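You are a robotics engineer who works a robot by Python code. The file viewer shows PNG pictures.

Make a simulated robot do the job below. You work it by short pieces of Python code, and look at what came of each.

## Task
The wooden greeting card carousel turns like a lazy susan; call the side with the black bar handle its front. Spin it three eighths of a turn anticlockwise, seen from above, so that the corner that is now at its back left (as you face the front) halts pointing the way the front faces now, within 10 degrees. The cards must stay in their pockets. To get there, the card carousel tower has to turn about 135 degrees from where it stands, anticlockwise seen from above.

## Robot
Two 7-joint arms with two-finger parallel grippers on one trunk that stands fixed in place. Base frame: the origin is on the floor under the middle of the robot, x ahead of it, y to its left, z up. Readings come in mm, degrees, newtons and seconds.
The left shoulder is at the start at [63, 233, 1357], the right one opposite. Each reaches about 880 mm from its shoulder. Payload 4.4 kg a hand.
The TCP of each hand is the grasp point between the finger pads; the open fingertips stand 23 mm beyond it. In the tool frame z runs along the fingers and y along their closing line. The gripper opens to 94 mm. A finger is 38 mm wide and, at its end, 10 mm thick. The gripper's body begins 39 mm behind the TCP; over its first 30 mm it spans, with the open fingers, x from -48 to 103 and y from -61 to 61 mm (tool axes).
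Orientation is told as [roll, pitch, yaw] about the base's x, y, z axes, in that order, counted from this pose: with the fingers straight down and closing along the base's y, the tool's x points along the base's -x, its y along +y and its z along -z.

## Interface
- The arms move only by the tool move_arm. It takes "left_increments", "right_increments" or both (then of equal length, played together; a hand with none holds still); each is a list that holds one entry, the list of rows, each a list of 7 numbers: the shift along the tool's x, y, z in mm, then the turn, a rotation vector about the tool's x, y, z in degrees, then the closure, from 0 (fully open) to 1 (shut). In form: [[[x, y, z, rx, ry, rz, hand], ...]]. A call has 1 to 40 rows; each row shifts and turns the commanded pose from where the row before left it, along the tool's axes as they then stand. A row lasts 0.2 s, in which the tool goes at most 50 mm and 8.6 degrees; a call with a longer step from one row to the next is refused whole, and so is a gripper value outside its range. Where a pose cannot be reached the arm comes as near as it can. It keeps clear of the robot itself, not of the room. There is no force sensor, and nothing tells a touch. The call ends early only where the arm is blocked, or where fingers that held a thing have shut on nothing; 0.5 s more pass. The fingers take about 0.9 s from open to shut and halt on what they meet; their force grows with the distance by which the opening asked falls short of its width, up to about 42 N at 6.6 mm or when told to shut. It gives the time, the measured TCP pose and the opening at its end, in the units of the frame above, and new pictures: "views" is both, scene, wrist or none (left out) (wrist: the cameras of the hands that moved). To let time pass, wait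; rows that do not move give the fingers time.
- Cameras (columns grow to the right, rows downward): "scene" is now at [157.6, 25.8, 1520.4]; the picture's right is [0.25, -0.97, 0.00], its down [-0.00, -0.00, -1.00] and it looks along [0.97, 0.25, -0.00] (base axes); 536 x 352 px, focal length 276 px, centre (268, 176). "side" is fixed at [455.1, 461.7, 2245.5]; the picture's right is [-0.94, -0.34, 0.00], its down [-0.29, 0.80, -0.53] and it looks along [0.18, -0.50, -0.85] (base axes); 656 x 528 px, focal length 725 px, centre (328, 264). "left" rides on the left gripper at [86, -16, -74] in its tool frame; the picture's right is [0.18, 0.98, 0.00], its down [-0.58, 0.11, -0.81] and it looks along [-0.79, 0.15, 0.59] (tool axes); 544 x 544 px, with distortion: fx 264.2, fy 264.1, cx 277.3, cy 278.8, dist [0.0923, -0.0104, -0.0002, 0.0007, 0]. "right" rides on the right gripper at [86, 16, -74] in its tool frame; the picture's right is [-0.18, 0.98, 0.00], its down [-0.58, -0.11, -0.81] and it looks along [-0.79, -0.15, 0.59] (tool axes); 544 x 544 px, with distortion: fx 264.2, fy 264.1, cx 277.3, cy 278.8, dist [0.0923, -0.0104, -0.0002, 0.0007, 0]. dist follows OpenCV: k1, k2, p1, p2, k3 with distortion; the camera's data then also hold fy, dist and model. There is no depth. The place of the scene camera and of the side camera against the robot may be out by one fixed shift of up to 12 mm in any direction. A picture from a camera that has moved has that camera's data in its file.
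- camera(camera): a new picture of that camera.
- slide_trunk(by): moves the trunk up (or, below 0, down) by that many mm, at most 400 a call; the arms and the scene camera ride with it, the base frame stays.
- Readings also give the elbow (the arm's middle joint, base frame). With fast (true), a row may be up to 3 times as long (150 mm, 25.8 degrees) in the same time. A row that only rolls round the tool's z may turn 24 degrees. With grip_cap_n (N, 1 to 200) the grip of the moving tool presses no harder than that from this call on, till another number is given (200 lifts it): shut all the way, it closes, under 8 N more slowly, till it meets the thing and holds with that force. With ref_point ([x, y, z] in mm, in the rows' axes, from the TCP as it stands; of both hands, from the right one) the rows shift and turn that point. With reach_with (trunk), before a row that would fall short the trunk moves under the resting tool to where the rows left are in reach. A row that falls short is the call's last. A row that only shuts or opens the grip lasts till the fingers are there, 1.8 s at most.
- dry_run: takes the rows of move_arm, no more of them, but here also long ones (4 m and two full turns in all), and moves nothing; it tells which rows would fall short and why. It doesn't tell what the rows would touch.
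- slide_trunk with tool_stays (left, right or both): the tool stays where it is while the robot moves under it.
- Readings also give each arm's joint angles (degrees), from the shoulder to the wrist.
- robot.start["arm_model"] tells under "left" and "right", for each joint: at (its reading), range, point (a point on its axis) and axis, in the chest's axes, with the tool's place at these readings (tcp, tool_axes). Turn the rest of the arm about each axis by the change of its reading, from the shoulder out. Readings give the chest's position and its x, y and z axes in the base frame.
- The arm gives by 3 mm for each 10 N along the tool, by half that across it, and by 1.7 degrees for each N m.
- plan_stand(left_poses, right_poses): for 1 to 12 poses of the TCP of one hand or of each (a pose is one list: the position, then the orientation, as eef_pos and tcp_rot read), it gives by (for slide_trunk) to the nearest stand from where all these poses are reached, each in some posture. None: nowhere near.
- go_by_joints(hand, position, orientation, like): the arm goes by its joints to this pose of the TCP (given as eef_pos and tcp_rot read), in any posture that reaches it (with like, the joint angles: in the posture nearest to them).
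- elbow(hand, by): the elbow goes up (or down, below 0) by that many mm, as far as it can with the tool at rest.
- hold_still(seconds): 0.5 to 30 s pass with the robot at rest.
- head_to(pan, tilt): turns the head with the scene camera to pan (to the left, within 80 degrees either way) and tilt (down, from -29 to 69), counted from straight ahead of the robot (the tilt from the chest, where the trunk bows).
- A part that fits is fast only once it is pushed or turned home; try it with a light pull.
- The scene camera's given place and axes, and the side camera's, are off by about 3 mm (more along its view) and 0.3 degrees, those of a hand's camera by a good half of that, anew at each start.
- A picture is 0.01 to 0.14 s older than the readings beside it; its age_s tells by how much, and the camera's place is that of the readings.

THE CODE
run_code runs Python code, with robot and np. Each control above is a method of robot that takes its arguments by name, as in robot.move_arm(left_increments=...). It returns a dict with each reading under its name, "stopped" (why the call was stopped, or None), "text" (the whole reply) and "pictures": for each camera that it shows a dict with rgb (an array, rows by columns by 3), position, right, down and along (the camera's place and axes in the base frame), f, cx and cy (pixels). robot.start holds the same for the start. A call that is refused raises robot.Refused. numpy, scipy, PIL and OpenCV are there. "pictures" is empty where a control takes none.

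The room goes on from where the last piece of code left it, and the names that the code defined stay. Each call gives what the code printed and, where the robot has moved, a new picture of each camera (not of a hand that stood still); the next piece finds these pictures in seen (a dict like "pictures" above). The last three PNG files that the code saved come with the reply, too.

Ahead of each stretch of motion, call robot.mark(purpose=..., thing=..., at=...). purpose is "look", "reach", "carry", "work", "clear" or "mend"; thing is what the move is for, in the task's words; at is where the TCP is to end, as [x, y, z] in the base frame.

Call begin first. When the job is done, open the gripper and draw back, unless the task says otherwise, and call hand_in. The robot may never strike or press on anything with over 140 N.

Request:
begin()

```text
The code runs in /workdir/runs/start0.
clock: 0.0
left_eef_pos: [253.5, 189.9, 1632.8]
left_tcp_rot: [0.0, 0.0, 0.0]
left_grip_width: 94.0
left_joint angles: [149.3, 78.4, -81.0, 107.0, -26.0, 115.2, -104.3]
left_elbow: [168.6, 475.8, 1621.8]
right_eef_pos: [381.6, -76.3, 1556.0]
right_tcp_rot: [0.1, -0.1, 0.0]
right_grip_width: 94.0
right_joint angles: [127.3, 58.3, -69.9, 101.2, -43.8, 106.2, -99.8]
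right_elbow: [302.5, -387.7, 1595.4]
trunk travel left (down, up): [-326.0, 62.0]
chest position: [31.4, -0.1, 1318.5]
chest axes: [[1.0, 0.0004, -0.0067], [-0.0004, 1.0, 0.0], [0.0067, 0.0, 1.0]]
head pan, tilt: [14.6, 0.1]
at 0 s; pictures: scene, right, left, side
```

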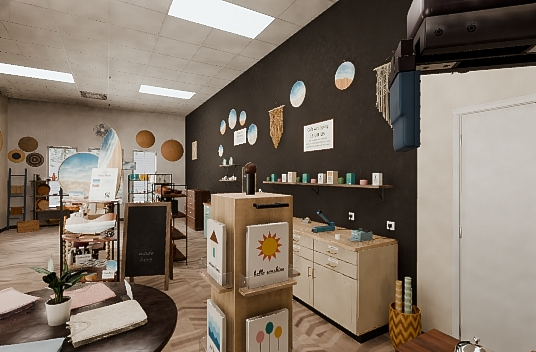

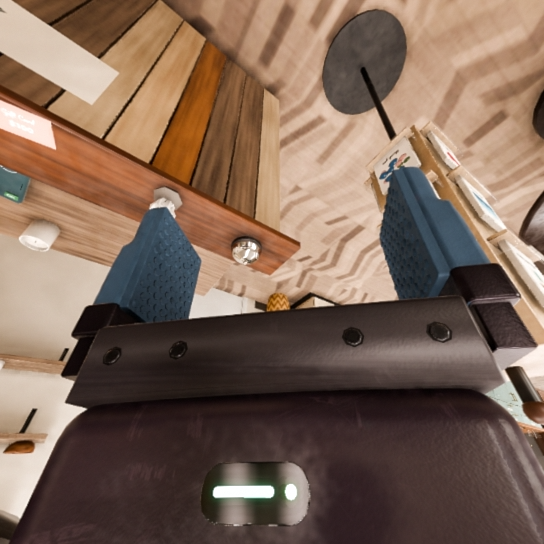

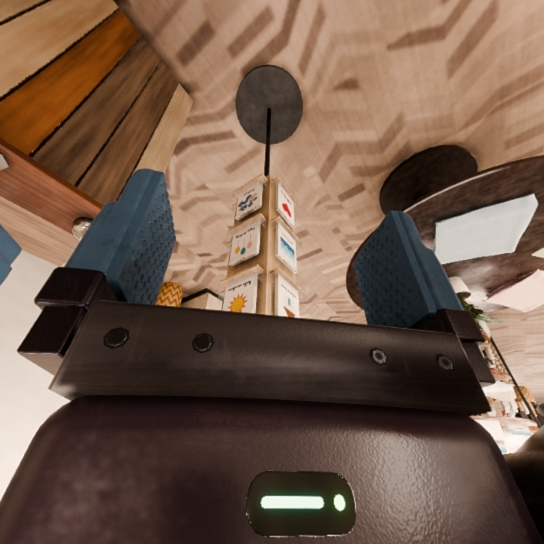

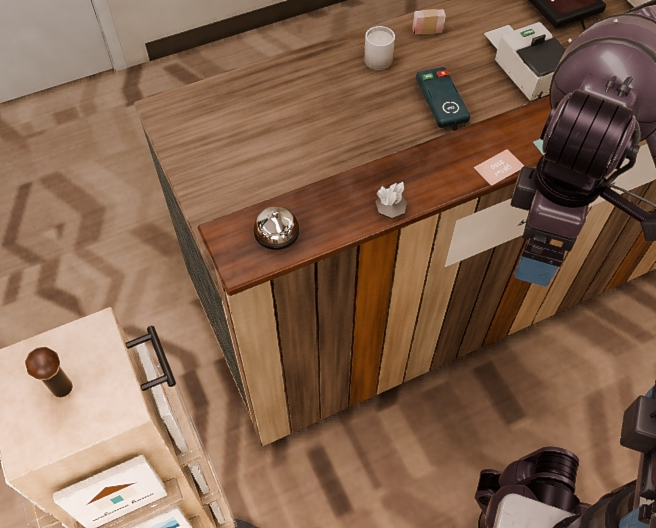

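```python
import cv2, json
from PIL import Image
s=robot.start
print(s.keys())
for k,v in s['pictures'].items():
    print(k,{a:(b if a!='rgb' else b.shape) for a,b in v.items()})
print(s['arm_model'])
def crop(p,box,sc,name):
    im=Image.fromarray(p['rgb']).crop(box)
    im=im.resize((im.width*sc,im.height*sc),Image.BICUBIC); im.save(name)
crop(s['pictures']['scene'],(180,140,330,352),5,'a.png')
crop(s['pictures']['side'],(0,290,260,528),4,'b.png')
crop(s['pictures']['left'],(190,50,350,330),4,'c.png')
```

```text
dict_keys(['stopped', 'text', 'clock', 'left_eef_pos', 'left_tcp_rot', 'left_grip_width', 'left_joint angles', 'left_elbow', 'right_eef_pos', 'right_tcp_rot', 'right_grip_width', 'right_joint angles', 'right_elbow', 'trunk travel left (down, up)', 'chest position', 'chest axes', 'head pan, tilt', 'pictures', 'arm_model'])
scene {'position': array([ 157.6,   25.8, 1520.4]), 'right': array([ 0.2523, -0.9677,  0.    ]), 'down': array([-1.4e-03, -4.0e-04, -1.0e+00]), 'along': array([ 0.9677,  0.2523, -0.0015]), 'f': 276.5, 'cx': 268.0, 'cy': 176.0, 'age_s': 0.026, 'rgb': (352, 536, 3)}
right {'position': array([ 294.5,  -57.1, 1629. ]), 'right': array([1.826e-01, 9.831e-01, 2.000e-04]), 'down': array([ 0.5795, -0.1079,  0.8079]), 'along': array([ 0.7942, -0.1474, -0.5895]), 'f': 264.2, 'cx': 277.3, 'cy': 278.8, 'fy': 264.1, 'dist': array([ 0.0923, -0.0104, -0.0002,  0.0007,  0.    ]), 'model': 'radial', 'age_s': 0.026, 'rgb': (544, 544, 3)}
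left {'position': array([ 167.9,  174.1, 1707.2]), 'right': array([-0.1852,  0.9827,  0.0017]), 'down': array([0.5826, 0.1083, 0.8055]), 'along': array([ 0.7914,  0.1502, -0.5925]), 'f': 264.2, 'cx': 277.3, 'cy': 278.8, 'fy': 264.1, 'dist': array([ 0.0923, -0.0104, -0.0002,  0.0007,  0.    ]), 'model': 'radial', 'age_s': 0.03, 'rgb': (544, 544, 3)}
side {'position': array([ 455.1,  461.7, 2245.5]), 'right': array([-0.9404, -0.3402,  0.    ]), 'down': array([-0.2877,  0.7952, -0.5337]), 'along': array([ 0.1815, -0.5019, -0.8457]), 'f': 725.3, 'cx': 328.0, 'cy': 264.0, 'age_s': 0.035, 'rgb': (528, 656, 3)}
{'left': {'at': [149.34, 78.4, -80.99, 107.04, -26.0, 115.16, -104.32], 'range': [[-66.0, 170.0], [-23.0, 147.0], [-147.0, 147.0], [2.0, 144.0], [-164.0, 164.0], [-115.0, 115.0], [-172.0, 172.0]], 'point': [[20.0, 170.8, 0.0], [31.1, 232.8, 38.8], [58.7, 313.1, 112.4], [132.8, 478.3, 304.5], [167.6, 396.5, 377.5], [219.6, 190.4, 477.8], [220.0, 190.4, 422.8]], 'axis': [[0.0, -0.9553, -0.2955], [-0.8602, -0.1507, 0.4872], [-0.2456, -0.7148, -0.6548], [0.9196, 0.0419, -0.3907], [-0.2213, 0.8769, -0.4268], [0.9688, 0.2476, 0.0064], [-0.0067, 0.0002, 1.0]], 'slides': [False, False, False, False, False, False, False], 'tcp': [220.7, 190.4, 315.8], 'tool_axes': [[-1.0, -0.0004, -0.0067], [-0.0004, 1.0, -0.0001], [0.0067, -0.0002, -1.0]]}, 'right': {'at': [127.26, 58.28, -69.87, 101.18, -43.79, 106.16, -99.78], 'range': [[-66.0, 170.0], [-23.0, 147.0], [-147.0, 147.0], [2.0, 144.0], [-164.0, 164.0], [-115.0, 115.0], [-172.0, 172.0]], 'point': [[20.0, -170.8, 0.0], [37.4, -234.4, 33.5], [104.8, -289.8, 104.3], [270.9, -391.5, 282.4], [309.1, -296.8, 335.5], [347.0, -74.4, 401.2], [347.4, -74.4, 346.2]], 'axis': [[0.0, -0.9553, 0.2955], [0.6055, -0.2352, -0.7603], [0.5998, -0.493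, 0.6302], [-0.7485, -0.0675, 0.6597], [0.1611, 0.9465, 0.2796], [-0.9855, 0.1696, -0.0065], [0.0066, 0.0002, -1.0]], 'slides': [False, False, False, False, False, False, False], 'tcp': [348.1, -74.4, 239.2], 'tool_axes': [[-1.0, -0.0003, -0.0066], [-0.0003, 1.0, 0.0002], [0.0066, 0.0002, -1.0]]}}
at 0 s; pictures: a.png, b.png, c.png
```

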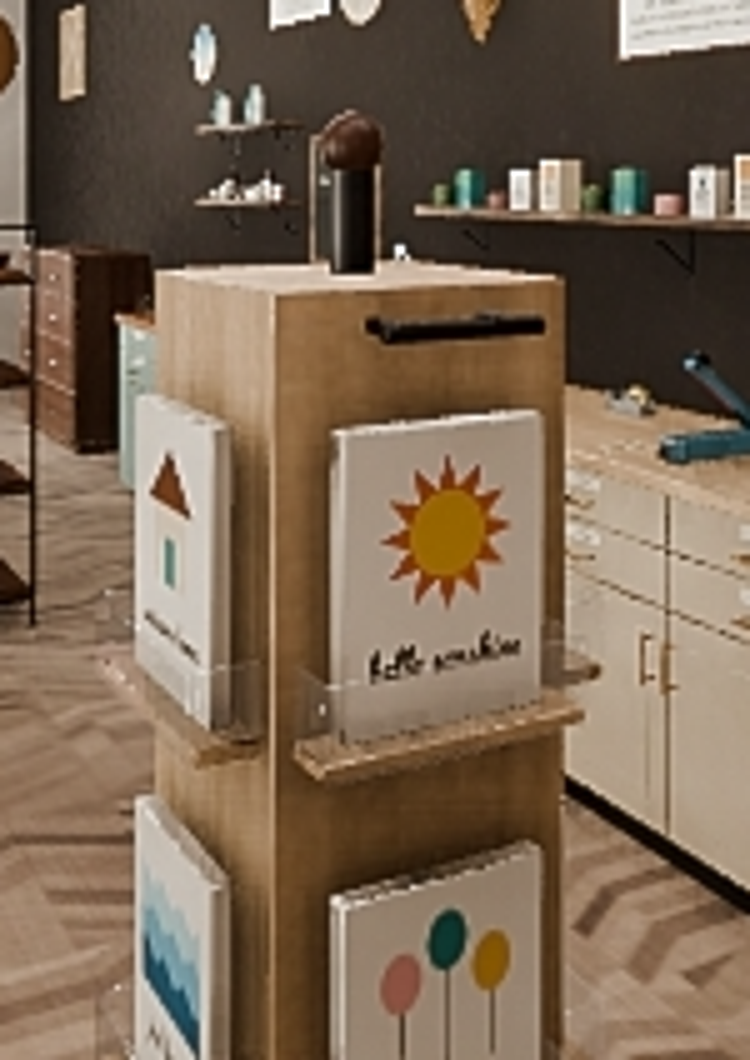

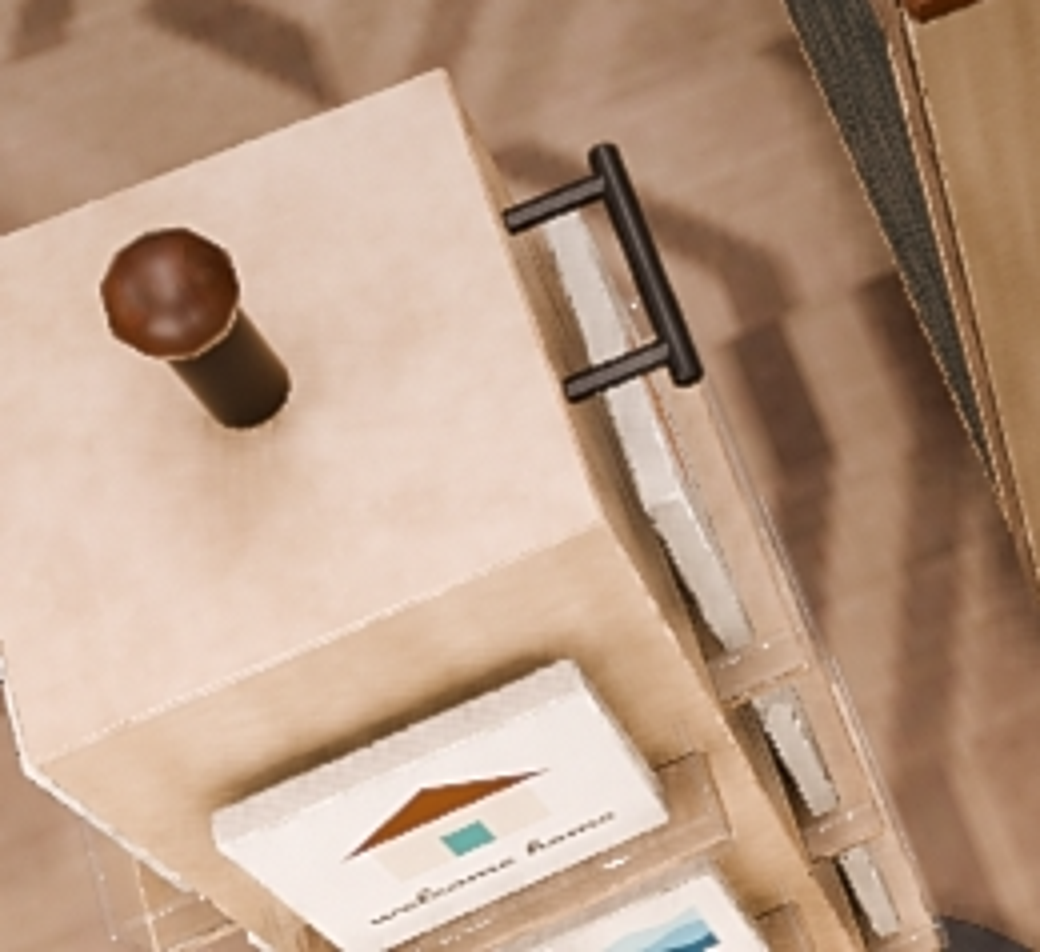

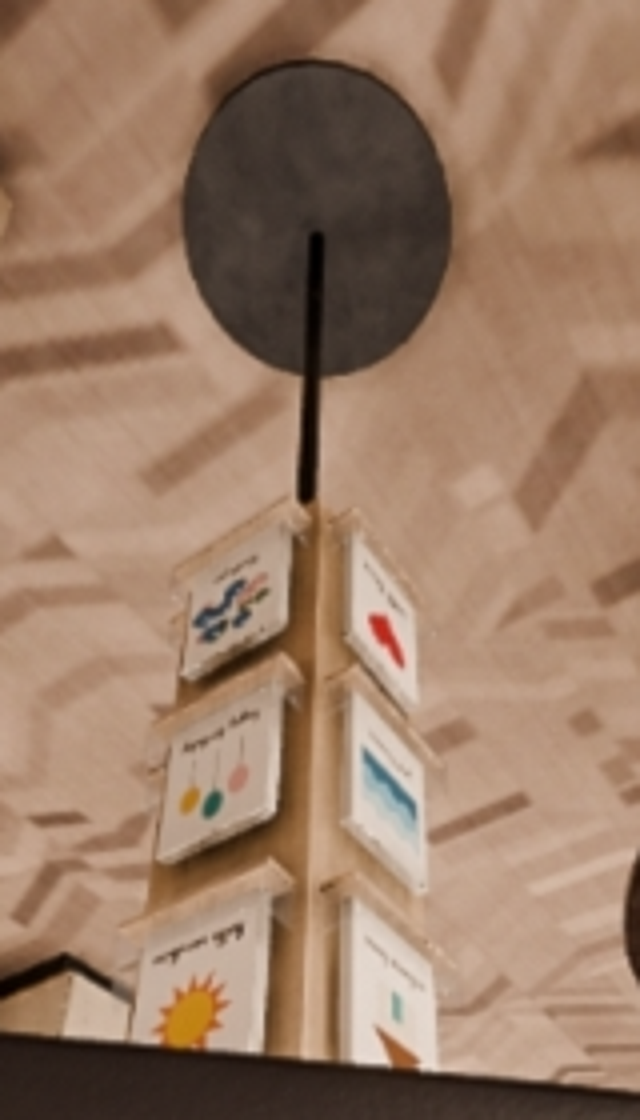

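```python
from scipy.spatial.transform import Rotation as Rot
P0=s['pictures']
def ray(p,u,v):
    if 'dist' in p:
        K=np.array([[p['f'],0,p['cx']],[0,p['fy'],p['cy']],[0,0,1]])
        x,y=cv2.undistortPoints(np.array([[[u,v]]],float),K,np.array(p['dist']))[0,0]
    else:
        x,y=(u-p['cx'])/p['f'],(v-p['cy'])/p['f']
    d=p['along']+x*p['right']+y*p['down']
    return np.array(p['position'],float),d/np.linalg.norm(d)
def tri(*rs):
    A=np.zeros((3,3));b=np.zeros(3)
    for o,d in rs:
        M=np.eye(3)-np.outer(d,d);A+=M;b+=M@o
    X=np.linalg.solve(A,b)
    return X,[round(float(np.linalg.norm(np.cross(X-o,d))),1) for o,d in rs]
def onz(p,u,v,z):
    o,d=ray(p,u,v);return o+d*(z-o[2])/d[2]
def proj(p,X):
    X=np.atleast_2d(X)-p['position']
    c=np.stack([X@p['right'],X@p['down'],X@p['along']],1)
    if 'dist' in p:
        K=np.array([[p['f'],0,p['cx']],[0,p['fy'],p['cy']],[0,0,1]])
        return cv2.projectPoints(c,np.zeros(3),np.zeros(3),K,np.array(p['dist']))[0][:,0]
    return np.stack([p['cx']+p['f']*c[:,0]/c[:,2],p['cy']+p['f']*c[:,1]/c[:,2]],1)
sd=lambda x,y:(x/4,290+y/4)
sc=lambda x,y:(180+x/5,140+y/5)
pts={'FR':((443,68),(565,278)),'FL':((603,520),(275,293)),'BL':((42,768),(157,272)),'knob':((170,293),(352,140)),'postbase':((247,392),(352,272)),'hR':((603,150),(545,324)),'hL':((686,378),(388,330))}
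np.set_printoptions(precision=1,suppress=True)
for k,(a,b) in pts.items():
    print(k,tri(ray(P0['side'],*sd(*a)),ray(P0['scene'],*sc(*b))))
print('base',tri(ray(P0['left'],190+316/4,50+235/4),ray(P0['right'],362.5,69)))
```

```text
FR (array([ 852.1,  144.9, 1467.9]), [3.9, 3.9])
FL (array([ 739.9,  257.7, 1467.4]), [3.5, 3.5])
BL (array([ 849.2,  370.1, 1467.6]), [4.0, 4.0])
knob (array([ 851.1,  258.4, 1538.8]), [4.0, 4.0])
postbase (array([ 852.6,  258.5, 1469.2]), [3.6, 3.6])
hR (array([ 801. ,  146.1, 1449.7]), [4.1, 4.1])
hL (array([ 742.9,  205.9, 1451.5]), [3.9, 3.9])
base (array([853. , 258.4,  -1.7]), [6.2, 6.2])
at 0 s; pictures: none, as the robot has not moved
```

```python
R0=np.diag([-1.,1,-1])
def rpy2R(r): return Rot.from_euler('xyz',r,degrees=True).as_matrix()@R0
def R2rpy(R): return Rot.from_matrix(R@R0).as_euler('xyz',degrees=True)
def handR(head,pitch,roll=0):
    # tool z: heading, pitched down; roll 0 = camera underneath
    h,p=np.radians([head,pitch])
    z=np.array([np.cos(h)*np.cos(p),np.sin(h)*np.cos(p),-np.sin(p)])
    y=np.array([-np.sin(h),np.cos(h),0]);x=np.cross(y,z)
    return np.stack([x,y,z],1)@Rot.from_euler('z',roll,degrees=True).as_matrix()
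C=np.array([851.5,258.])
def pol(r,a,z): return np.array([C[0]+r*np.cos(np.radians(a)),C[1]+r*np.sin(np.radians(a)),z])
def ps(p,R,hand='left'):
    r=robot.plan_stand(**{hand+'_poses':[[*map(float,p),*map(float,R2rpy(R))]]})
    return r['text'].replace('\n',' | ')[:160]
for a in (225,270,315,360):
    print('handle top-down',a,ps(pol(114,a,1451),handR(a+90,90)))
for hd in (-45,-55,-65,-75,-90):
    for pt in (10,30):
        for rl in (0,180):
            print(hd,pt,rl,ps(pol(115,90,1450),handR(hd,pt,rl)))
```

```text
handle top-down 225 by: None
handle top-down 270 by: None
handle top-down 315 by: None
handle top-down 360 by: None
-45 10 0 by: None
-45 10 180 by: None
-45 30 0 by: None
-45 30 180 by: None
-55 10 0 by: None
-55 10 180 by: None
-55 30 0 by: None
-55 30 180 by: None
-65 10 0 by: None
-65 10 180 by: None
-65 30 0 by: None
-65 30 180 by: None
-75 10 0 by: None
-75 10 180 by: None
-75 30 0 by: None
-75 30 180 by: None
-90 10 0 by: None
-90 10 180 by: None
-90 30 0 by: None
-90 30 180 by: None
at 0 s; pictures: scene, side
```

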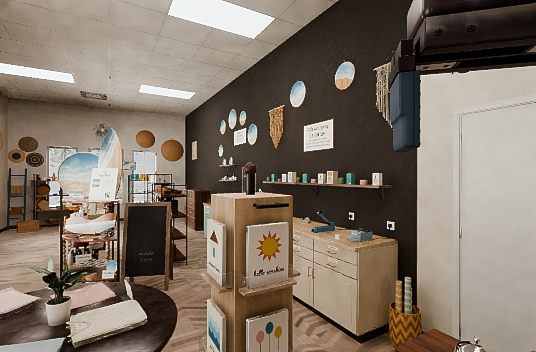

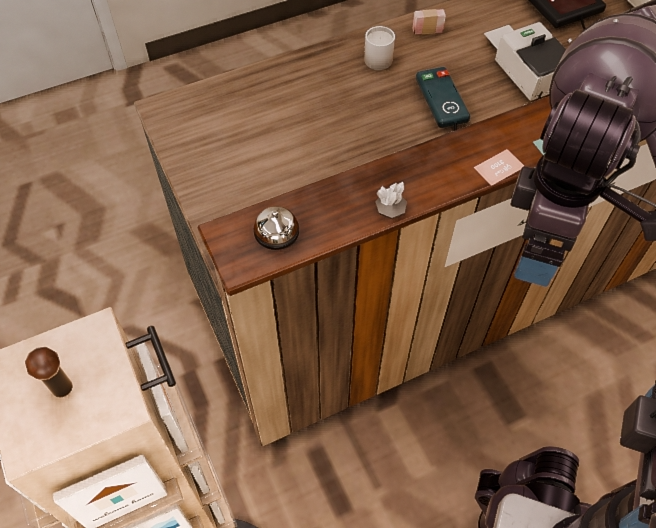

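```python
from scipy.optimize import least_squares
AM=s['arm_model']
chest_p=np.array(s['chest position']);chest_R=np.array(s['chest axes']).T
def fk(hand,q,cp=None,cR=None,full=False):
    cp=chest_p if cp is None else cp; cR=chest_R if cR is None else cR
    m=AM[hand];R=np.eye(3);t=np.zeros(3);P=[]
    for i in range(7):
        a=np.array(m['axis'][i]);a=a/np.linalg.norm(a);p=np.array(m['point'][i])
        P.append(cp+cR@(R@p+t))
        Ri=Rot.from_rotvec(a*np.radians(q[i]-m['at'][i])).as_matrix()
        t=t+R@(p-Ri@p);R=R@Ri
    T=cp+cR@(R@np.array(m['tcp'])+t);RR=cR@R@np.array(m['tool_axes']).T
    return (T,RR,np.array(P)) if full else (T,RR)
def ik(hand,p,R,q0,w=0.01,**k):
    rg=np.array(AM[hand]['range']);q0=np.clip(q0,rg[:,0]+.01,rg[:,1]-.01)
    def f(q):
        T,RR=fk(hand,q,**k)
        return np.r_[T-p,3*np.degrees(Rot.from_matrix(RR@R.T).as_rotvec()),w*(q-q0)]
    r=least_squares(f,q0,bounds=(rg[:,0],rg[:,1]),max_nfev=80)
    return r.x,np.linalg.norm(r.fun[:3]),np.linalg.norm(r.fun[3:6])/3
qL=np.array(s['left_joint angles']);qR=np.array(s['right_joint angles'])
print(fk('left',qL,full=True))
for hd in (0,-20,-30,-45,-55):
    for pt in (0,20,40):
        q,e,er=ik('left',pol(115,90,1450),handR(hd,pt,0),qL)
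        print(hd,pt,q,round(e,1),round(er,1),ps(pol(115,90,1450),handR(hd,pt,0)))
def row(p0,Ra,p1,Rb,g):
    return [*map(float,Ra.T@(p1-p0)),*map(float,np.degrees(Rot.from_matrix(Ra.T@Rb).as_rotvec())),float(g)]
pL=np.array(s['left_eef_pos']);RL=rpy2R(s['left_tcp_rot'])
print(robot.dry_run(left_increments=[[row(pL,RL,pol(115,90,1450),handR(-45,10,0),0)]])['text'])
```

```text
(array([ 254.4,  190.6, 1632.8]), array([[-1., -0., -0.],
       [-0.,  1., -0.],
       [ 0., -0., -1.]]), array([[  51.3,  170.7, 1318.4],
       [  62.7,  232.7, 1357.1],
       [  90.8,  313. , 1430.5],
       [ 166.2,  478.3, 1622. ],
       [ 201.6,  396.6, 1694.8],
       [ 254.6,  190.6, 1794.9],
       [ 254.6,  190.6, 1739.9]]))
code4:27: UserWarning: Gimbal lock detected. Setting third angle to zero since it is not possible to uniquely determine all angles.
  print(hd,pt,q,round(e,1),round(er,1),ps(pol(115,90,1450),handR(hd,pt,0)))
0 0 [  85.5   61.7  -68.9   65.3 -154.6   23.6 -111.5] 0.0 0.0 by: -200.0
0 20 [ 107.8   59.8 -105.3   57.7  -95.5   24.4 -142.7] 0.0 0.0 by: -200.0
0 40 [ 108.    51.2 -102.1   38.3  -68.7   48.9 -171.3] 0.0 0.0 by: None
-20 0 [ 108.9   60.3 -121.5   56.6 -107.4  -17.2 -125. ] 0.0 0.0 by: -200.0
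-20 20 [  91.2   62.   -72.2   58.4  -89.8   29.9 -172. ] 10.6 7.8 by: -200.0
-20 40 [  95.9   57.7  -72.5   51.2  -89.8   51.  -172. ] 19.8 12.6 by: None
-30 0 [ 109.4   56.4 -130.8   48.2 -116.8  -33.4 -108.4] 0.0 0.0 by: -200.0
-30 20 [  89.9   63.5  -71.3   61.7  -89.8   27.6 -172. ] 20.7 16.0 by: -200.0
-30 40 [  94.7   60.   -72.1   56.   -89.8   48.2 -172. ] 29.5 20.3 by: None
-45 0 [  83.7   65.6  -70.1   67.4  -89.8    2.9 -172. ] 30.4 25.7 by: -200.0
-45 20 [  88.6   65.3  -71.1   65.9  -89.8   24.2 -172. ] 35.0 28.7 by: None
-45 40 [  94.    62.8  -73.4   62.   -89.9   43.5 -172. ] 43.0 32.4 by: None
-55 0 [  82.5   66.1  -68.8   69.3  -89.8    2.  -172. ] 39.9 34.4 by: None
-55 20 [  88.4   66.4  -72.    68.5  -89.9   21.4 -172. ] 44.1 37.2 by: None
-55 40 [  94.6   64.5  -76.4   65.6  -89.9   39.2 -172. ] 51.3 40.6 by: None
left hand would fall short: row 1 (row 1: joint 7 at its end (1 is at the shoulder); short by 206.0 mm and 29.0 degrees; another posture of the arm reaches the last pose; with reach_with the robot looks for a place from which the rows are in reach)
at 0 s; pictures: scene, side
```

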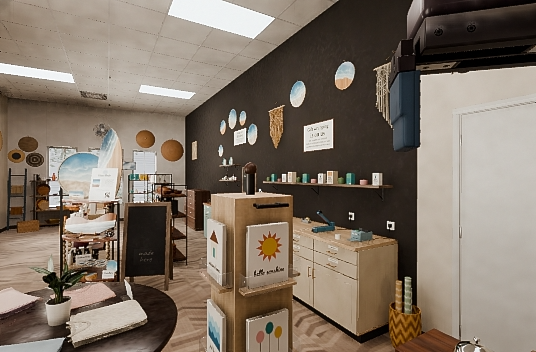

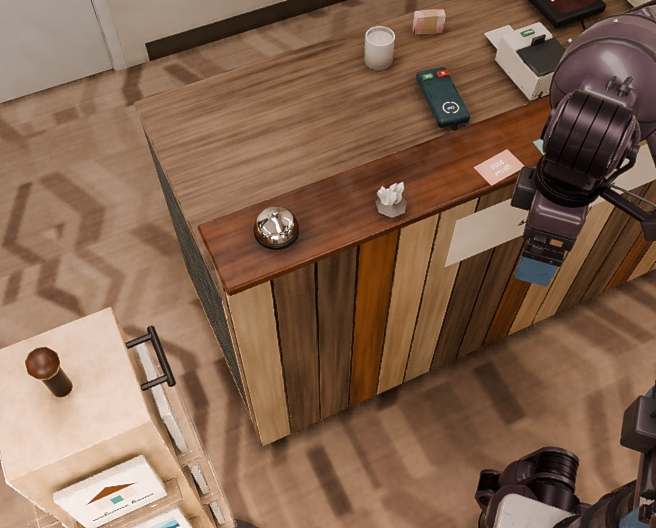

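```python
import warnings;warnings.filterwarnings('ignore')
def rows_from(p,R,wps):
    out=[]
    for (p1,R1,g) in wps:
        out.append(row(p,R,p1,R1,g));p,R=p1,R1
    return out
for sg in (1,-1):
  for hd,pt in ((-45,10),(-55,10),(-60,10),(-65,10),(-70,5),(-55,25)):
    pg=pol(120,90,1450)
    wps=[(pL+(pg-pL)*u,handR(hd*u,90+(pt-90)*u,sg*180*u),0) for u in np.linspace(0,1,21)[1:]]
    q=qL
    for p,R,g in wps: q,e,er=ik('left',p,R,q)
    print(sg,hd,pt,q,round(e,1),robot.dry_run(left_increments=[rows_from(pL,RL,wps)])['text'])
```

```text
1 -45 10 [ 103.5   35.  -147.     2.  -164.   -50.  -172. ] 49.7 left hand would fall short: row 6, 7, 8, 9, 10, 11, 12, 13, 14, 15, 16, 17, 18, 19, 20 (row 6: joint 6, 7 at its end (1 is at the shoulder); short by 25.0 mm and 9.0 degrees; the last pose is in reach with the trunk moved by 50.0 mm; with reach_with the robot looks for a place from which the rows are in reach)
1 -55 10 [ 104.1   35.  -147.     2.  -164.   -52.9 -172. ] 50.7 left hand would fall short: row 6, 7, 8, 9, 10, 11, 12, 13, 14, 15, 16, 17, 18, 19, 20 (row 6: joint 6, 7 at its end (1 is at the shoulder); short by 31.0 mm and 11.0 degrees; the last pose is in reach with the trunk moved by -200.0 mm; with reach_with the robot looks for a place from which the rows are in reach)
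1 -60 10 [ 104.4   35.1 -147.     2.  -164.   -54.4 -172. ] 51.6 left hand would fall short: row 6, 7, 8, 9, 10, 11, 12, 13, 14, 15, 16, 17, 18, 19, 20 (row 6: joint 6, 7 at its end (1 is at the shoulder); short by 33.0 mm and 12.0 degrees; no clear posture reaches the last pose from here; with reach_with the robot looks for a place from which the rows are in reach)
1 -65 10 [ 104.6   35.1 -147.     2.  -164.   -55.8 -172. ] 52.7 left hand would fall short: row 6, 7, 8, 9, 10, 11, 12, 13, 14, 15, 16, 17, 18, 19, 20 (row 6: joint 6, 7 at its end (1 is at the shoulder); short by 35.0 mm and 13.0 degrees; no clear posture reaches the last pose from here; with reach_with the robot looks for a place from which the rows are in reach)
1 -70 5 [ 104.6   34.8 -147.     2.  -164.   -53.6 -172. ] 56.8 left hand would fall short: row 5, 6, 7, 8, 9, 10, 11, 12, 13, 14, 15, 16, 17, 18, 19, 20 (row 5: joint 6, 7 at its end (1 is at the shoulder); short by 4.0 mm and 2.0 degrees; no clear posture reaches the last pose from here; with reach_with the robot looks for a place from which the rows are in reach)
1 -55 25 [ 104.9   35.8 -147.     2.  -164.   -63.7 -172. ] 43.4 left hand would fall short: row 6, 7, 8, 9, 10, 11, 12, 13, 14, 15, 16, 17, 18, 19, 20 (row 6: joint 6, 7 at its end (1 is at the shoulder); short by 33.0 mm and 12.0 degrees; no clear posture reaches the last pose from here; with reach_with the robot looks for a place from which the rows are in reach)
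-1 -45 10 [ 93.9  44.9 -75.5  10.1 -15.8  63.2 -72.5] 1.3 left hand would fall short: row 20 (row 20: the arm is stretched; short by 3.0 mm and 1.0 degrees; the last pose is in reach with the trunk moved by 50.0 mm; with reach_with the robot looks for a place from which the rows are in reach)
-1 -55 10 [ 93.8  45.3 -80.2  10.1  -7.9  68.8 -76.3] 15.4 left hand would fall short: row 20 (row 20: the arm is stretched; short by 28.0 mm and 8.0 degrees; the last pose is in reach with the trunk moved by -200.0 mm; with reach_with the robot looks for a place from which the rows are in reach)
-1 -60 10 [ 93.8  45.5 -83.5  10.1  -3.4  71.5 -78. ] 22.5 left hand would fall short: row 19, 20 (row 19: the arm is stretched; short by 8.0 mm and 2.0 degrees; no clear posture reaches the last pose from here; with reach_with the robot looks for a place from which the rows are in reach)
-1 -65 10 [ 93.7  45.6 -84.8  10.1  -1.   74.1 -79.3] 29.6 left hand would fall short: row 19, 20 (row 19: the arm is stretched; short by 21.0 mm and 6.0 degrees; no clear posture reaches the last pose from here; with reach_with the robot looks for a place from which the rows are in reach)
-1 -70 5 [ 92.5  45.5 -84.6  10.1   5.1  76.4 -81.6] 35.5 left hand would fall short: row 19, 20 (row 19: the arm is stretched; short by 28.0 mm and 9.0 degrees; no clear posture reaches the last pose from here; with reach_with the robot looks for a place from which the rows are in reach)
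-1 -55 25 [ 97.6  45.2 -86.9  10.1 -18.1  71.3 -70. ] 21.4 left hand would fall short: row 19, 20 (row 19: the arm is stretched; short by 11.0 mm and 3.0 degrees; no clear posture reaches the last pose from here; with reach_with the robot looks for a place from which the rows are in reach)
at 0 s; pictures: scene, side
```

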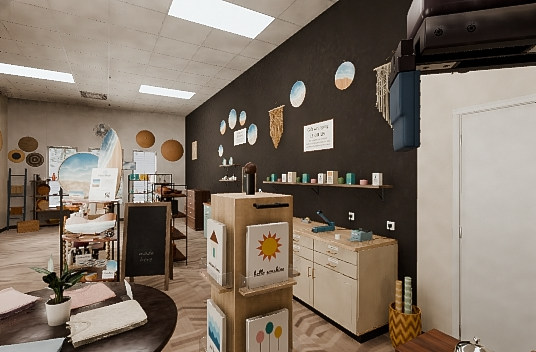

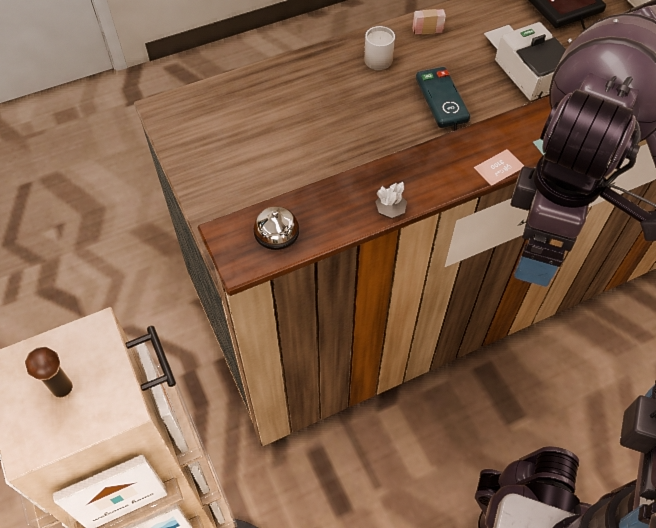

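```python
print('card top',tri(ray(P0['side'],*sd(575,690)),ray(P0['scene'],*sc(215,432))),tri(ray(P0['side'],*sd(218,848)),ray(P0['scene'],*sc(137,398))))
A_=79.;RC=A_*2**.5;TH0=90.3
u2=lambda a:np.array([np.cos(np.radians(a)),np.sin(np.radians(a)),0])
def push_pose(phi,head,pitch=10,d1=18,c1=0,z=1444):
    th=TH0+phi
    E=pol(RC,th,z)+d1*u2(th-135)+c1*u2(th-45)   # outer tip edge of the finger nearest the corner
    R=handR(head,pitch,-180)
    return E-23*R[:,2]-10*u2(head-90),R
pc,Rc=push_pose(0,-38,c1=8)
ppre=pc-45*Rc[:,2]+6*u2(52)
print(pc,ppre)
def ease(n,a=0.25,b=0.3):
    t=(np.arange(n)+.5)/n
    v=np.minimum(1,np.minimum(np.sin(np.minimum(t/a,1)*np.pi/2),np.sin(np.minimum((1-t)/b,1)*np.pi/2)))
    return np.cumsum(v)/v.sum()
def bez(P,u):
    P=[np.array(p,float) for p in P]
    while len(P)>1:P=[a+(b-a)*u for a,b in zip(P,P[1:])]
    return P[0]
rv=Rot.from_matrix(RL.T@Rc).as_rotvec();print(np.degrees(rv),np.degrees(np.linalg.norm(rv)))
def approach(n):
    return [(bez([pL,[620,470,1490],ppre],u),RL@Rot.from_rotvec(rv*u).as_matrix(),min(1,u*1.3)) for u in ease(n)]
wa=approach(24)
ra=np.array(rows_from(pL,RL,wa));print(np.linalg.norm(ra[:,:3],axis=1).max(),np.linalg.norm(ra[:,3:6],axis=1).max())
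wp=[(pc,Rc,1)]+[(*push_pose(f,-38+48*(f/135)**1.5),1) for f in np.linspace(10,135,14)]
q=qL
for p,R,g in wa+wp:
    q,e,er=ik('left',p,R,q);print(p,R[:,2].round(2)*10,q,round(e,1))
print(robot.dry_run(left_increments=[rows_from(pL,RL,wa+wp)])['text'])
```

```text
card top (array([ 747.6,  290.3, 1402. ]), [3.4, 3.4]) (array([ 821. ,  366.4, 1403.6]), [2.7, 2.7])
[ 857.6  384.6 1448. ] [ 826.4  416.6 1455.8]
[  94.8   32.7 -113. ] 151.11601813381156
43.701759095649614 7.8611759781825326
[ 258.5  193.7 1630.9] [ -0.   -0.1 -10. ] [ 148.9   79.   -81.3  107.1  -26.3  114.8 -104.3] 0.0
[ 273.   204.6 1625.3] [ -0.1  -0.4 -10. ] [ 147.3   80.6  -82.2  106.9  -27.5  113.9 -104.6] 0.0
[ 295.7  221.5 1616.5] [-0.3 -1.  -9.9] [ 144.9   83.   -83.7  106.3  -29.2  112.4 -105. ] 0.0
[ 324.9  242.4 1605.4] [-0.4 -1.7 -9.8] [ 141.8   85.5  -85.6  104.9  -31.1  110.4 -105.5] 0.0
[ 358.3  265.4 1593. ] [-0.5 -2.5 -9.7] [ 138.4   87.7  -87.7  102.4  -32.8  107.8 -106.2] 0.0
[ 393.2  288.3 1580.2] [-0.5 -3.4 -9.4] [ 135.    89.1  -89.9   99.   -33.8  104.8 -106.7] 0.0
[ 427.6  309.6 1567.9] [-0.3 -4.2 -9.1] [ 131.6   89.7  -91.8   95.   -33.9  101.6 -107.1] 0.0
[ 461.1  329.1 1556.2] [-0.1 -5.  -8.7] [ 128.3   89.6  -93.6   90.5  -33.1   98.3 -107.2] 0.0
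[ 493.7  346.8 1545. ] [ 0.2 -5.7 -8.2] [ 125.1   88.9  -95.1   85.7  -31.5   95.1 -107. ] 0.0
[ 525.5  362.8 1534.5] [ 0.6 -6.4 -7.7] [ 121.9   87.7  -96.3   80.7  -29.1   91.8 -106.4] 0.0
[ 556.4  376.9 1524.5] [ 1.  -6.9 -7.1] [ 118.8   86.1  -97.1   75.7  -26.3   88.7 -105.6] 0.0
[ 586.5  389.2 1515.1] [ 1.6 -7.4 -6.6] [ 115.7   84.2  -97.7   70.7  -23.    85.6 -104.3] 0.0
[ 615.7  399.7 1506.4] [ 2.1 -7.7 -6. ] [ 112.7   82.   -98.    65.8  -19.5   82.4 -102.6] 0.0
[ 644.   408.3 1498.2] [ 2.8 -8.  -5.4] [ 109.8   79.8  -98.    61.2  -16.    79.2 -100.4] 0.0
[ 671.4  415.2 1490.6] [ 3.5 -8.1 -4.8] [107.2  77.4 -97.8  56.8 -12.6  75.8 -97.9] 0.0
[ 698.   420.3 1483.5] [ 4.2 -8.1 -4.2] [104.8  75.  -97.5  52.8  -9.4  72.1 -94.9] 0.0
[ 723.7  423.6 1477.1] [ 4.9 -8.  -3.6] [102.7  72.5 -97.1  49.2  -6.4  68.1 -91.6] 0.0
[ 748.3  425.  1471.3] [ 5.6 -7.7 -3.1] [101.   70.1 -96.8  46.2  -3.8  63.6 -88. ] 0.0
[ 770.7  424.8 1466.4] [ 6.2 -7.4 -2.7] [ 99.7  67.8 -96.6  43.7  -1.6  59.  -84.3] 0.0
[ 790.   423.3 1462.4] [ 6.8 -7.  -2.3] [ 98.8  65.8 -96.6  41.7   0.1  54.6 -80.8] 0.0
[ 805.6  421.  1459.4] [ 7.2 -6.6 -2. ] [ 98.2  64.1 -96.7  40.3   1.4  50.7 -77.7] 0.0
[ 817.1  418.8 1457.4] [ 7.5 -6.3 -1.9] [ 97.9  62.8 -96.8  39.3   2.2  47.7 -75.2] 0.0
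[ 824.1  417.2 1456.2] [ 7.7 -6.1 -1.8] [ 97.8  61.9 -97.   38.7   2.7  45.8 -73.7] 0.0
[ 826.4  416.6 1455.8] [ 7.8 -6.1 -1.7] [ 97.8  61.6 -97.1  38.5   2.9  45.2 -73.1] 0.0
[ 857.6  384.6 1448. ] [ 7.8 -6.1 -1.7] [ 96.9  52.3 -96.8  26.1   3.1  48.1 -72.7] 0.0
[ 834.3  379.3 1448. ] [ 7.9 -5.9 -1.7] [ 98.6  61.3 -97.5  44.7   2.6  37.9 -72.4] 0.0
[ 817.1  376.7 1448. ] [ 8.  -5.7 -1.7] [100.   66.  -98.6  54.3   2.   31.4 -71.4] 0.0
[ 800.3  371.2 1448. ] [ 8.2 -5.4 -1.7] [ 101.9   69.9 -100.4   62.9    1.3   24.8  -69.8] 0.0
[ 784.5  362.9 1448. ] [ 8.5 -5.  -1.7] [ 104.7   72.8 -103.3   70.5    0.5   18.1  -67.6] 0.0
[ 770.   352.2 1448. ] [ 8.7 -4.6 -1.7] [ 108.7   74.7 -107.7   77.2    0.    11.1  -65.1] 0.0
[ 757.4  339.2 1448. ] [ 9.  -4.1 -1.7] [ 113.9   75.4 -113.6   83.1    0.7    4.   -62.8] 0.0
[ 746.9  324.3 1448. ] [ 9.2 -3.5 -1.7] [ 119.5   74.8 -120.1   88.1    3.2   -3.2  -61.7] 0.0
[ 738.9  307.9 1448. ] [ 9.4 -2.9 -1.7] [ 124.5   73.1 -125.5   92.2    7.1  -10.3  -61.5] 0.0
[ 733.5  290.4 1448. ] [ 9.6 -2.2 -1.7] [ 128.3   70.6 -129.5   95.3   11.6  -17.3  -61.7] 0.0
[ 730.9  272.3 1448. ] [ 9.7 -1.5 -1.7] [ 130.9   67.3 -131.9   97.3   16.4  -24.1  -61.8] 0.0
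[ 731.2  253.9 1448. ] [ 9.8 -0.8 -1.7] [ 132.7   63.5 -133.4   98.1   21.4  -30.4  -61.7] 0.0
[ 734.3  235.9 1448. ] [ 9.8  0.  -1.7] [ 133.8   59.1 -134.3   97.7   26.8  -36.2  -61.7] 0.0
[ 740.2  218.6 1448. ] [ 9.8  0.9 -1.7] [ 134.3   54.5 -134.6   96.    32.5  -41.4  -61.9] 0.0
[ 748.8  202.5 1448. ] [ 9.7  1.7 -1.7] [ 134.1   49.7 -134.6   93.1   38.5  -46.1  -62.6] 0.0
every row is in reach
at 0 s; pictures: scene, side
```

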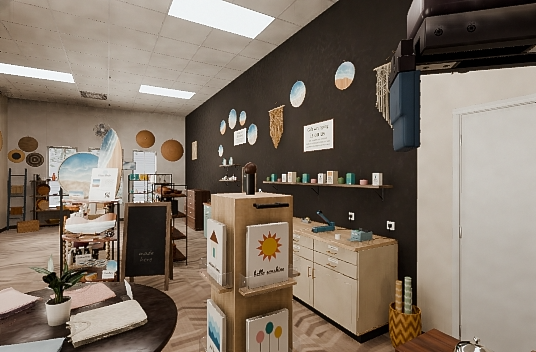

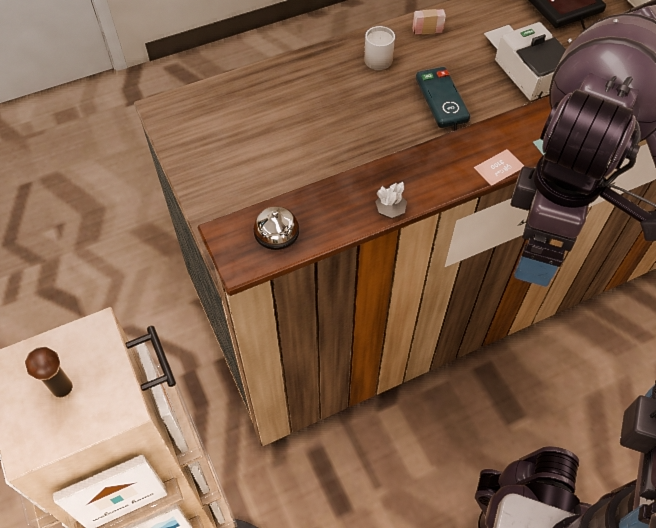

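```python
wa=[(p,R,min(1,(i+1)/12)) for i,(p,R,g) in enumerate(approach(24))]
robot.mark(purpose='reach',thing='card carousel tower, back left corner',at=[float(x) for x in ppre])
r=robot.move_arm(left_increments=[rows_from(pL,RL,wa)],views='both')
print(r['text'])
cur_p,cur_R=wa[-1][:2]
```

```text
clock: 5.3
left_eef_pos: [827.6, 416.9, 1455.3]
left_tcp_rot: [-0.5, 80.0, 141.7]
left_grip_width: 0.1
left_joint angles: [97.3, 61.5, -95.8, 38.3, 1.6, 45.0, -72.7]
left_elbow: [361.0, 454.1, 1444.2]
right_eef_pos: [381.8, -76.4, 1555.9]
right_tcp_rot: [0.1, -0.1, 0.0]
right_grip_width: 94.0
right_joint angles: [127.2, 58.3, -69.8, 101.2, -43.8, 106.2, -99.8]
right_elbow: [302.5, -387.7, 1595.4]
left joints allow a turn about the tool's z of: [110.0, -260.0]
trunk travel left (down, up): [-326.0, 62.0]
chest position: [31.6, -0.1, 1318.6]
chest axes: [[1.0, 0.0, -0.0067], [0.0, 1.0, 0.0], [0.0067, 0.0, 1.0]]
head pan, tilt: [14.6, 0.1]
at 5 s; pictures: scene, left, side
```

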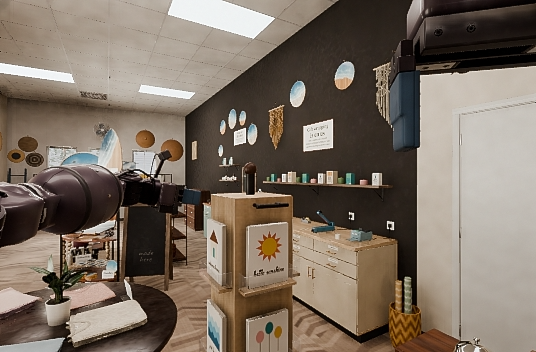

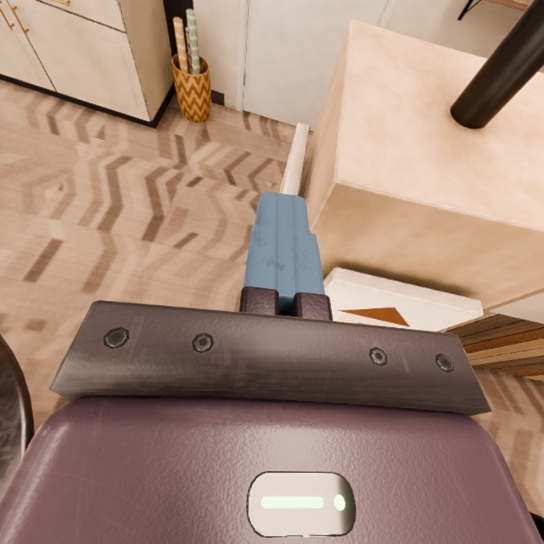

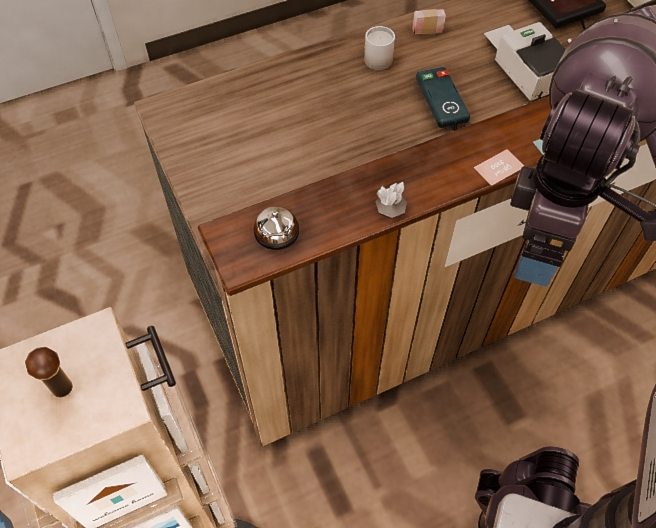

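```python
P1=dict(seen)
ZT=1467.5
def overlay(p,phi,name,box=None,scale=2,tool=None):
    im=cv2.resize(p['rgb'],None,fx=scale,fy=scale,interpolation=cv2.INTER_CUBIC).copy()
    def line(a,b,col):
        X=np.linspace(a,b,12)
        if ((X-p['position'])@p['along']).min()<10:return
        uv=proj(p,X)*scale
        cv2.polylines(im,[np.round(uv).astype(np.int32)],False,col,1,cv2.LINE_AA)
    for k in range(4):
        a=pol(RC,TH0+phi+90*k,ZT);b=pol(RC,TH0+phi+90*k+90,ZT)
        line(a,b,(0,255,0));line(a,a-[0,0,60],(0,255,0))
    line(pol(0,0,ZT),pol(0,0,1539),(255,0,0))
    if tool is not None:
        T,R=tool
        cs=[T+R@np.array(v) for v in ([19,10,23],[19,-10,23],[-19,-10,23],[-19,10,23])]
        for i in range(4):line(cs[i],cs[(i+1)%4],(255,255,0));line(cs[i],cs[i]-R[:,2]*40,(255,255,0))
    if box: im=im[box[1]*scale:box[3]*scale,box[0]*scale:box[2]*scale]
    Image.fromarray(im).save(name)
tool=(np.array(r['left_eef_pos']),rpy2R(r['left_tcp_rot']))
overlay(P1['left'],0,'a.png',(200,0,544,344),3,tool)
overlay(P1['scene'],0,'b.png',(150,140,310,260),6,tool)
for nm,uv,sv,cv_ in (('BL',(335.5,181),sd(42,768),sc(157,272)),('post',(471,111),sd(247,392),sc(352,272))):
    print(nm,onz(P1['left'],*uv,ZT),tri(ray(P1['left'],*uv),ray(P0['side'],*sv),ray(P0['scene'],*cv_)))
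print('BR',onz(P1['left'],351,19.5,ZT),'left edge',onz(P1['left'],543,231,ZT))
```

```text
BL [ 844.8  372.4 1467.5] (array([ 847.7,  370. , 1467. ]), [2.3, 3.5, 4.8])
post [ 848.1  254.4 1467.5] (array([ 849.6,  258.1, 1469.6]), [2.5, 4.1, 4.0])
BR [ 954.1  263.1 1467.5] left edge [ 771.   300.1 1467.5]
at 5 s; pictures: a.png, b.png
```

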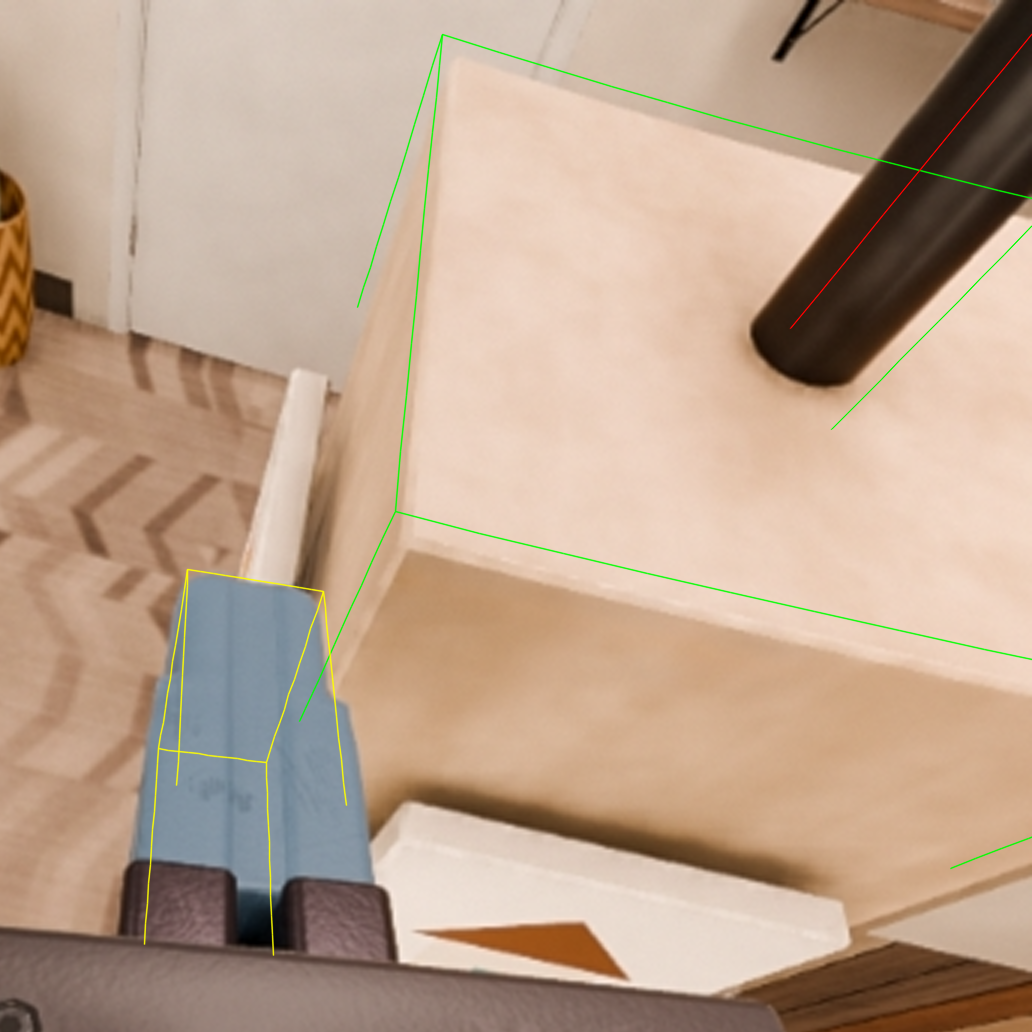

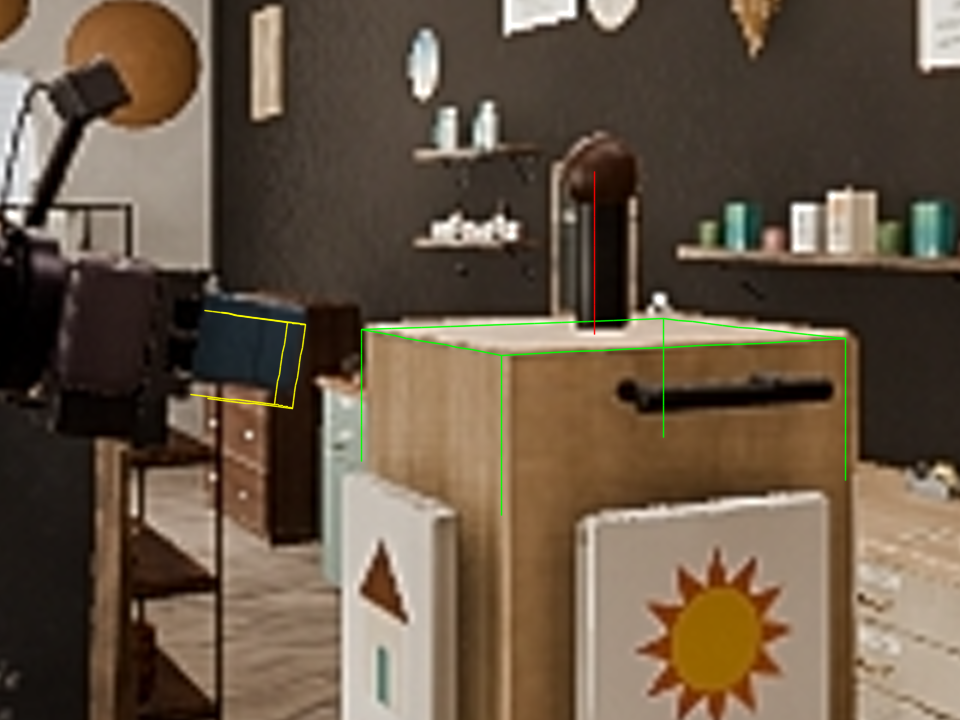

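```python
L=P1['left']
wl=lambda x,y:(200+x/3-.33,y/3-.33)
for z in (1467,1464,1462,1460,1458):
    bl=onz(L,*wl(408,547),z);br=onz(L,*wl(453,58),z);le=onz(L,*wl(1030,700),z);po=onz(L,*wl(809,343),z);fe=onz(L,*wl(860,175),z)
    print(z,bl,br,po,round(np.linalg.norm(bl-br),1),np.degrees(np.arctan2(*(br-bl)[1::-1])).round(1),np.degrees(np.arctan2(*(le-bl)[1::-1])).round(1),np.degrees(np.arctan2(*(fe-br)[1::-1])).round(1))
S=P0['side']
fr,fl,bl=[onz(S,*sd(*a),1467.5) for a in ((443,68),(603,520),(42,768))]
h1,h2=[onz(S,*sd(*a),1450.5) for a in ((603,150),(686,378))]
ang=lambda v:round(float(np.degrees(np.arctan2(v[1],v[0]))),1)
print(fr,fl,bl,ang(fl-fr),ang(bl-fl),ang(h2-h1),ang(onz(S,*sd(0,237),1467.5)-fr))
```

```text
1467 [ 844.6  372.2 1467. ] [ 955.6  261.8 1467. ] [ 847.   256.8 1467. ] 156.5 -44.8 -136.0 -134.8
1464 [ 846.4  369.  1464. ] [ 961.1  254.8 1464. ] [ 848.9  249.7 1464. ] 161.9 -44.8 -136.0 -134.8
1462 [ 847.6  366.9 1462. ] [ 964.8  250.2 1462. ] [ 850.2  245.  1462. ] 165.4 -44.8 -136.0 -134.8
1460 [ 848.8  364.7 1460. ] [ 968.6  245.6 1460. ] [ 851.4  240.3 1460. ] 168.9 -44.8 -136.0 -134.8
1458 [ 850.   362.6 1458. ] [ 972.3  241.  1458. ] [ 852.7  235.5 1458. ] 172.5 -44.8 -136.0 -134.8
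[ 850.7  148.8 1467.5] [ 738.1  261.  1467.5] [ 846.9  373.6 1467.5] 135.1 46.0 134.4 44.9
at 5 s; pictures: none, as the robot has not moved
```

```python
C=np.array([847.5,257.5]);ZT=1464.;A_=79.5;RC=A_*2**.5;TH0=90.
hd=lambda f:-38+48*(max(f,0)/135)**1.5
pin,Rin=push_pose(0,-38,d1=21,c1=8,z=1441)
w1=[(bez([cur_p,cur_p+(pin-cur_p)*0.7+3*u2(52),pin],u),Rin,1) for u in ease(6,.35,.5)]
w2=[]
for u in ease(20,.25,.3):
    f=-7+82*u
    w2.append((*push_pose(max(f,0),hd(f),d1=21-5*max(f,0)/75,c1=max(-f,0)*8/7,z=1441),1))
rows=rows_from(cur_p,cur_R,w1+w2)
d=robot.dry_run(left_increments=[rows]);print(d['text'])
if 'every row' in d['text']:
    robot.mark(purpose='work',thing='card carousel tower',at=[float(x) for x in w2[-1][0]])
    r=robot.move_arm(left_increments=[rows],views='both');print(r['text'],r['stopped'])
    cur_p,cur_R=w2[-1][:2];print(cur_p)
    tool=(np.array(r['left_eef_pos']),rpy2R(r['left_tcp_rot']))
    overlay(r['pictures']['left'],75,'a.png',(0,0,544,344),2,tool)
    overlay(r['pictures']['side'],75,'b.png',(0,270,260,528),4,tool)
```

```text
every row is in reach
clock: 10.9
left_eef_pos: [734.1, 313.5, 1444.2]
left_tcp_rot: [0.2, 80.2, 162.2]
left_grip_width: 0.1
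left_joint angles: [123.9, 74.5, -125.2, 93.0, 2.8, -9.5, -58.3]
left_elbow: [266.0, 492.6, 1545.5]
right_eef_pos: [381.2, -76.0, 1556.1]
right_tcp_rot: [0.1, -0.1, 0.0]
right_grip_width: 94.0
right_joint angles: [127.2, 58.3, -69.8, 101.2, -43.8, 106.1, -99.8]
right_elbow: [303.2, -392.2, 1599.0]
left joints allow a turn about the tool's z of: [170.0, -360.0]
trunk travel left (down, up): [-326.0, 62.0]
chest position: [31.0, 0.2, 1319.0]
chest axes: [[1.0, 0.0, -0.0061], [0.0, 1.0, -0.0002], [0.0061, 0.0002, 1.0]]
head pan, tilt: [14.6, 0.1] None
[ 734.3  311.1 1445. ]
Traceback (most recent call last):
  File "code10", line 18, in <module>
    overlay(r['pictures']['side'],75,'b.png',(0,270,260,528),4,tool)
            ~~~~~~~~~~~~~^^^^^^^^
KeyError: 'side'
at 11 s; pictures: scene, left, side, a.png
```

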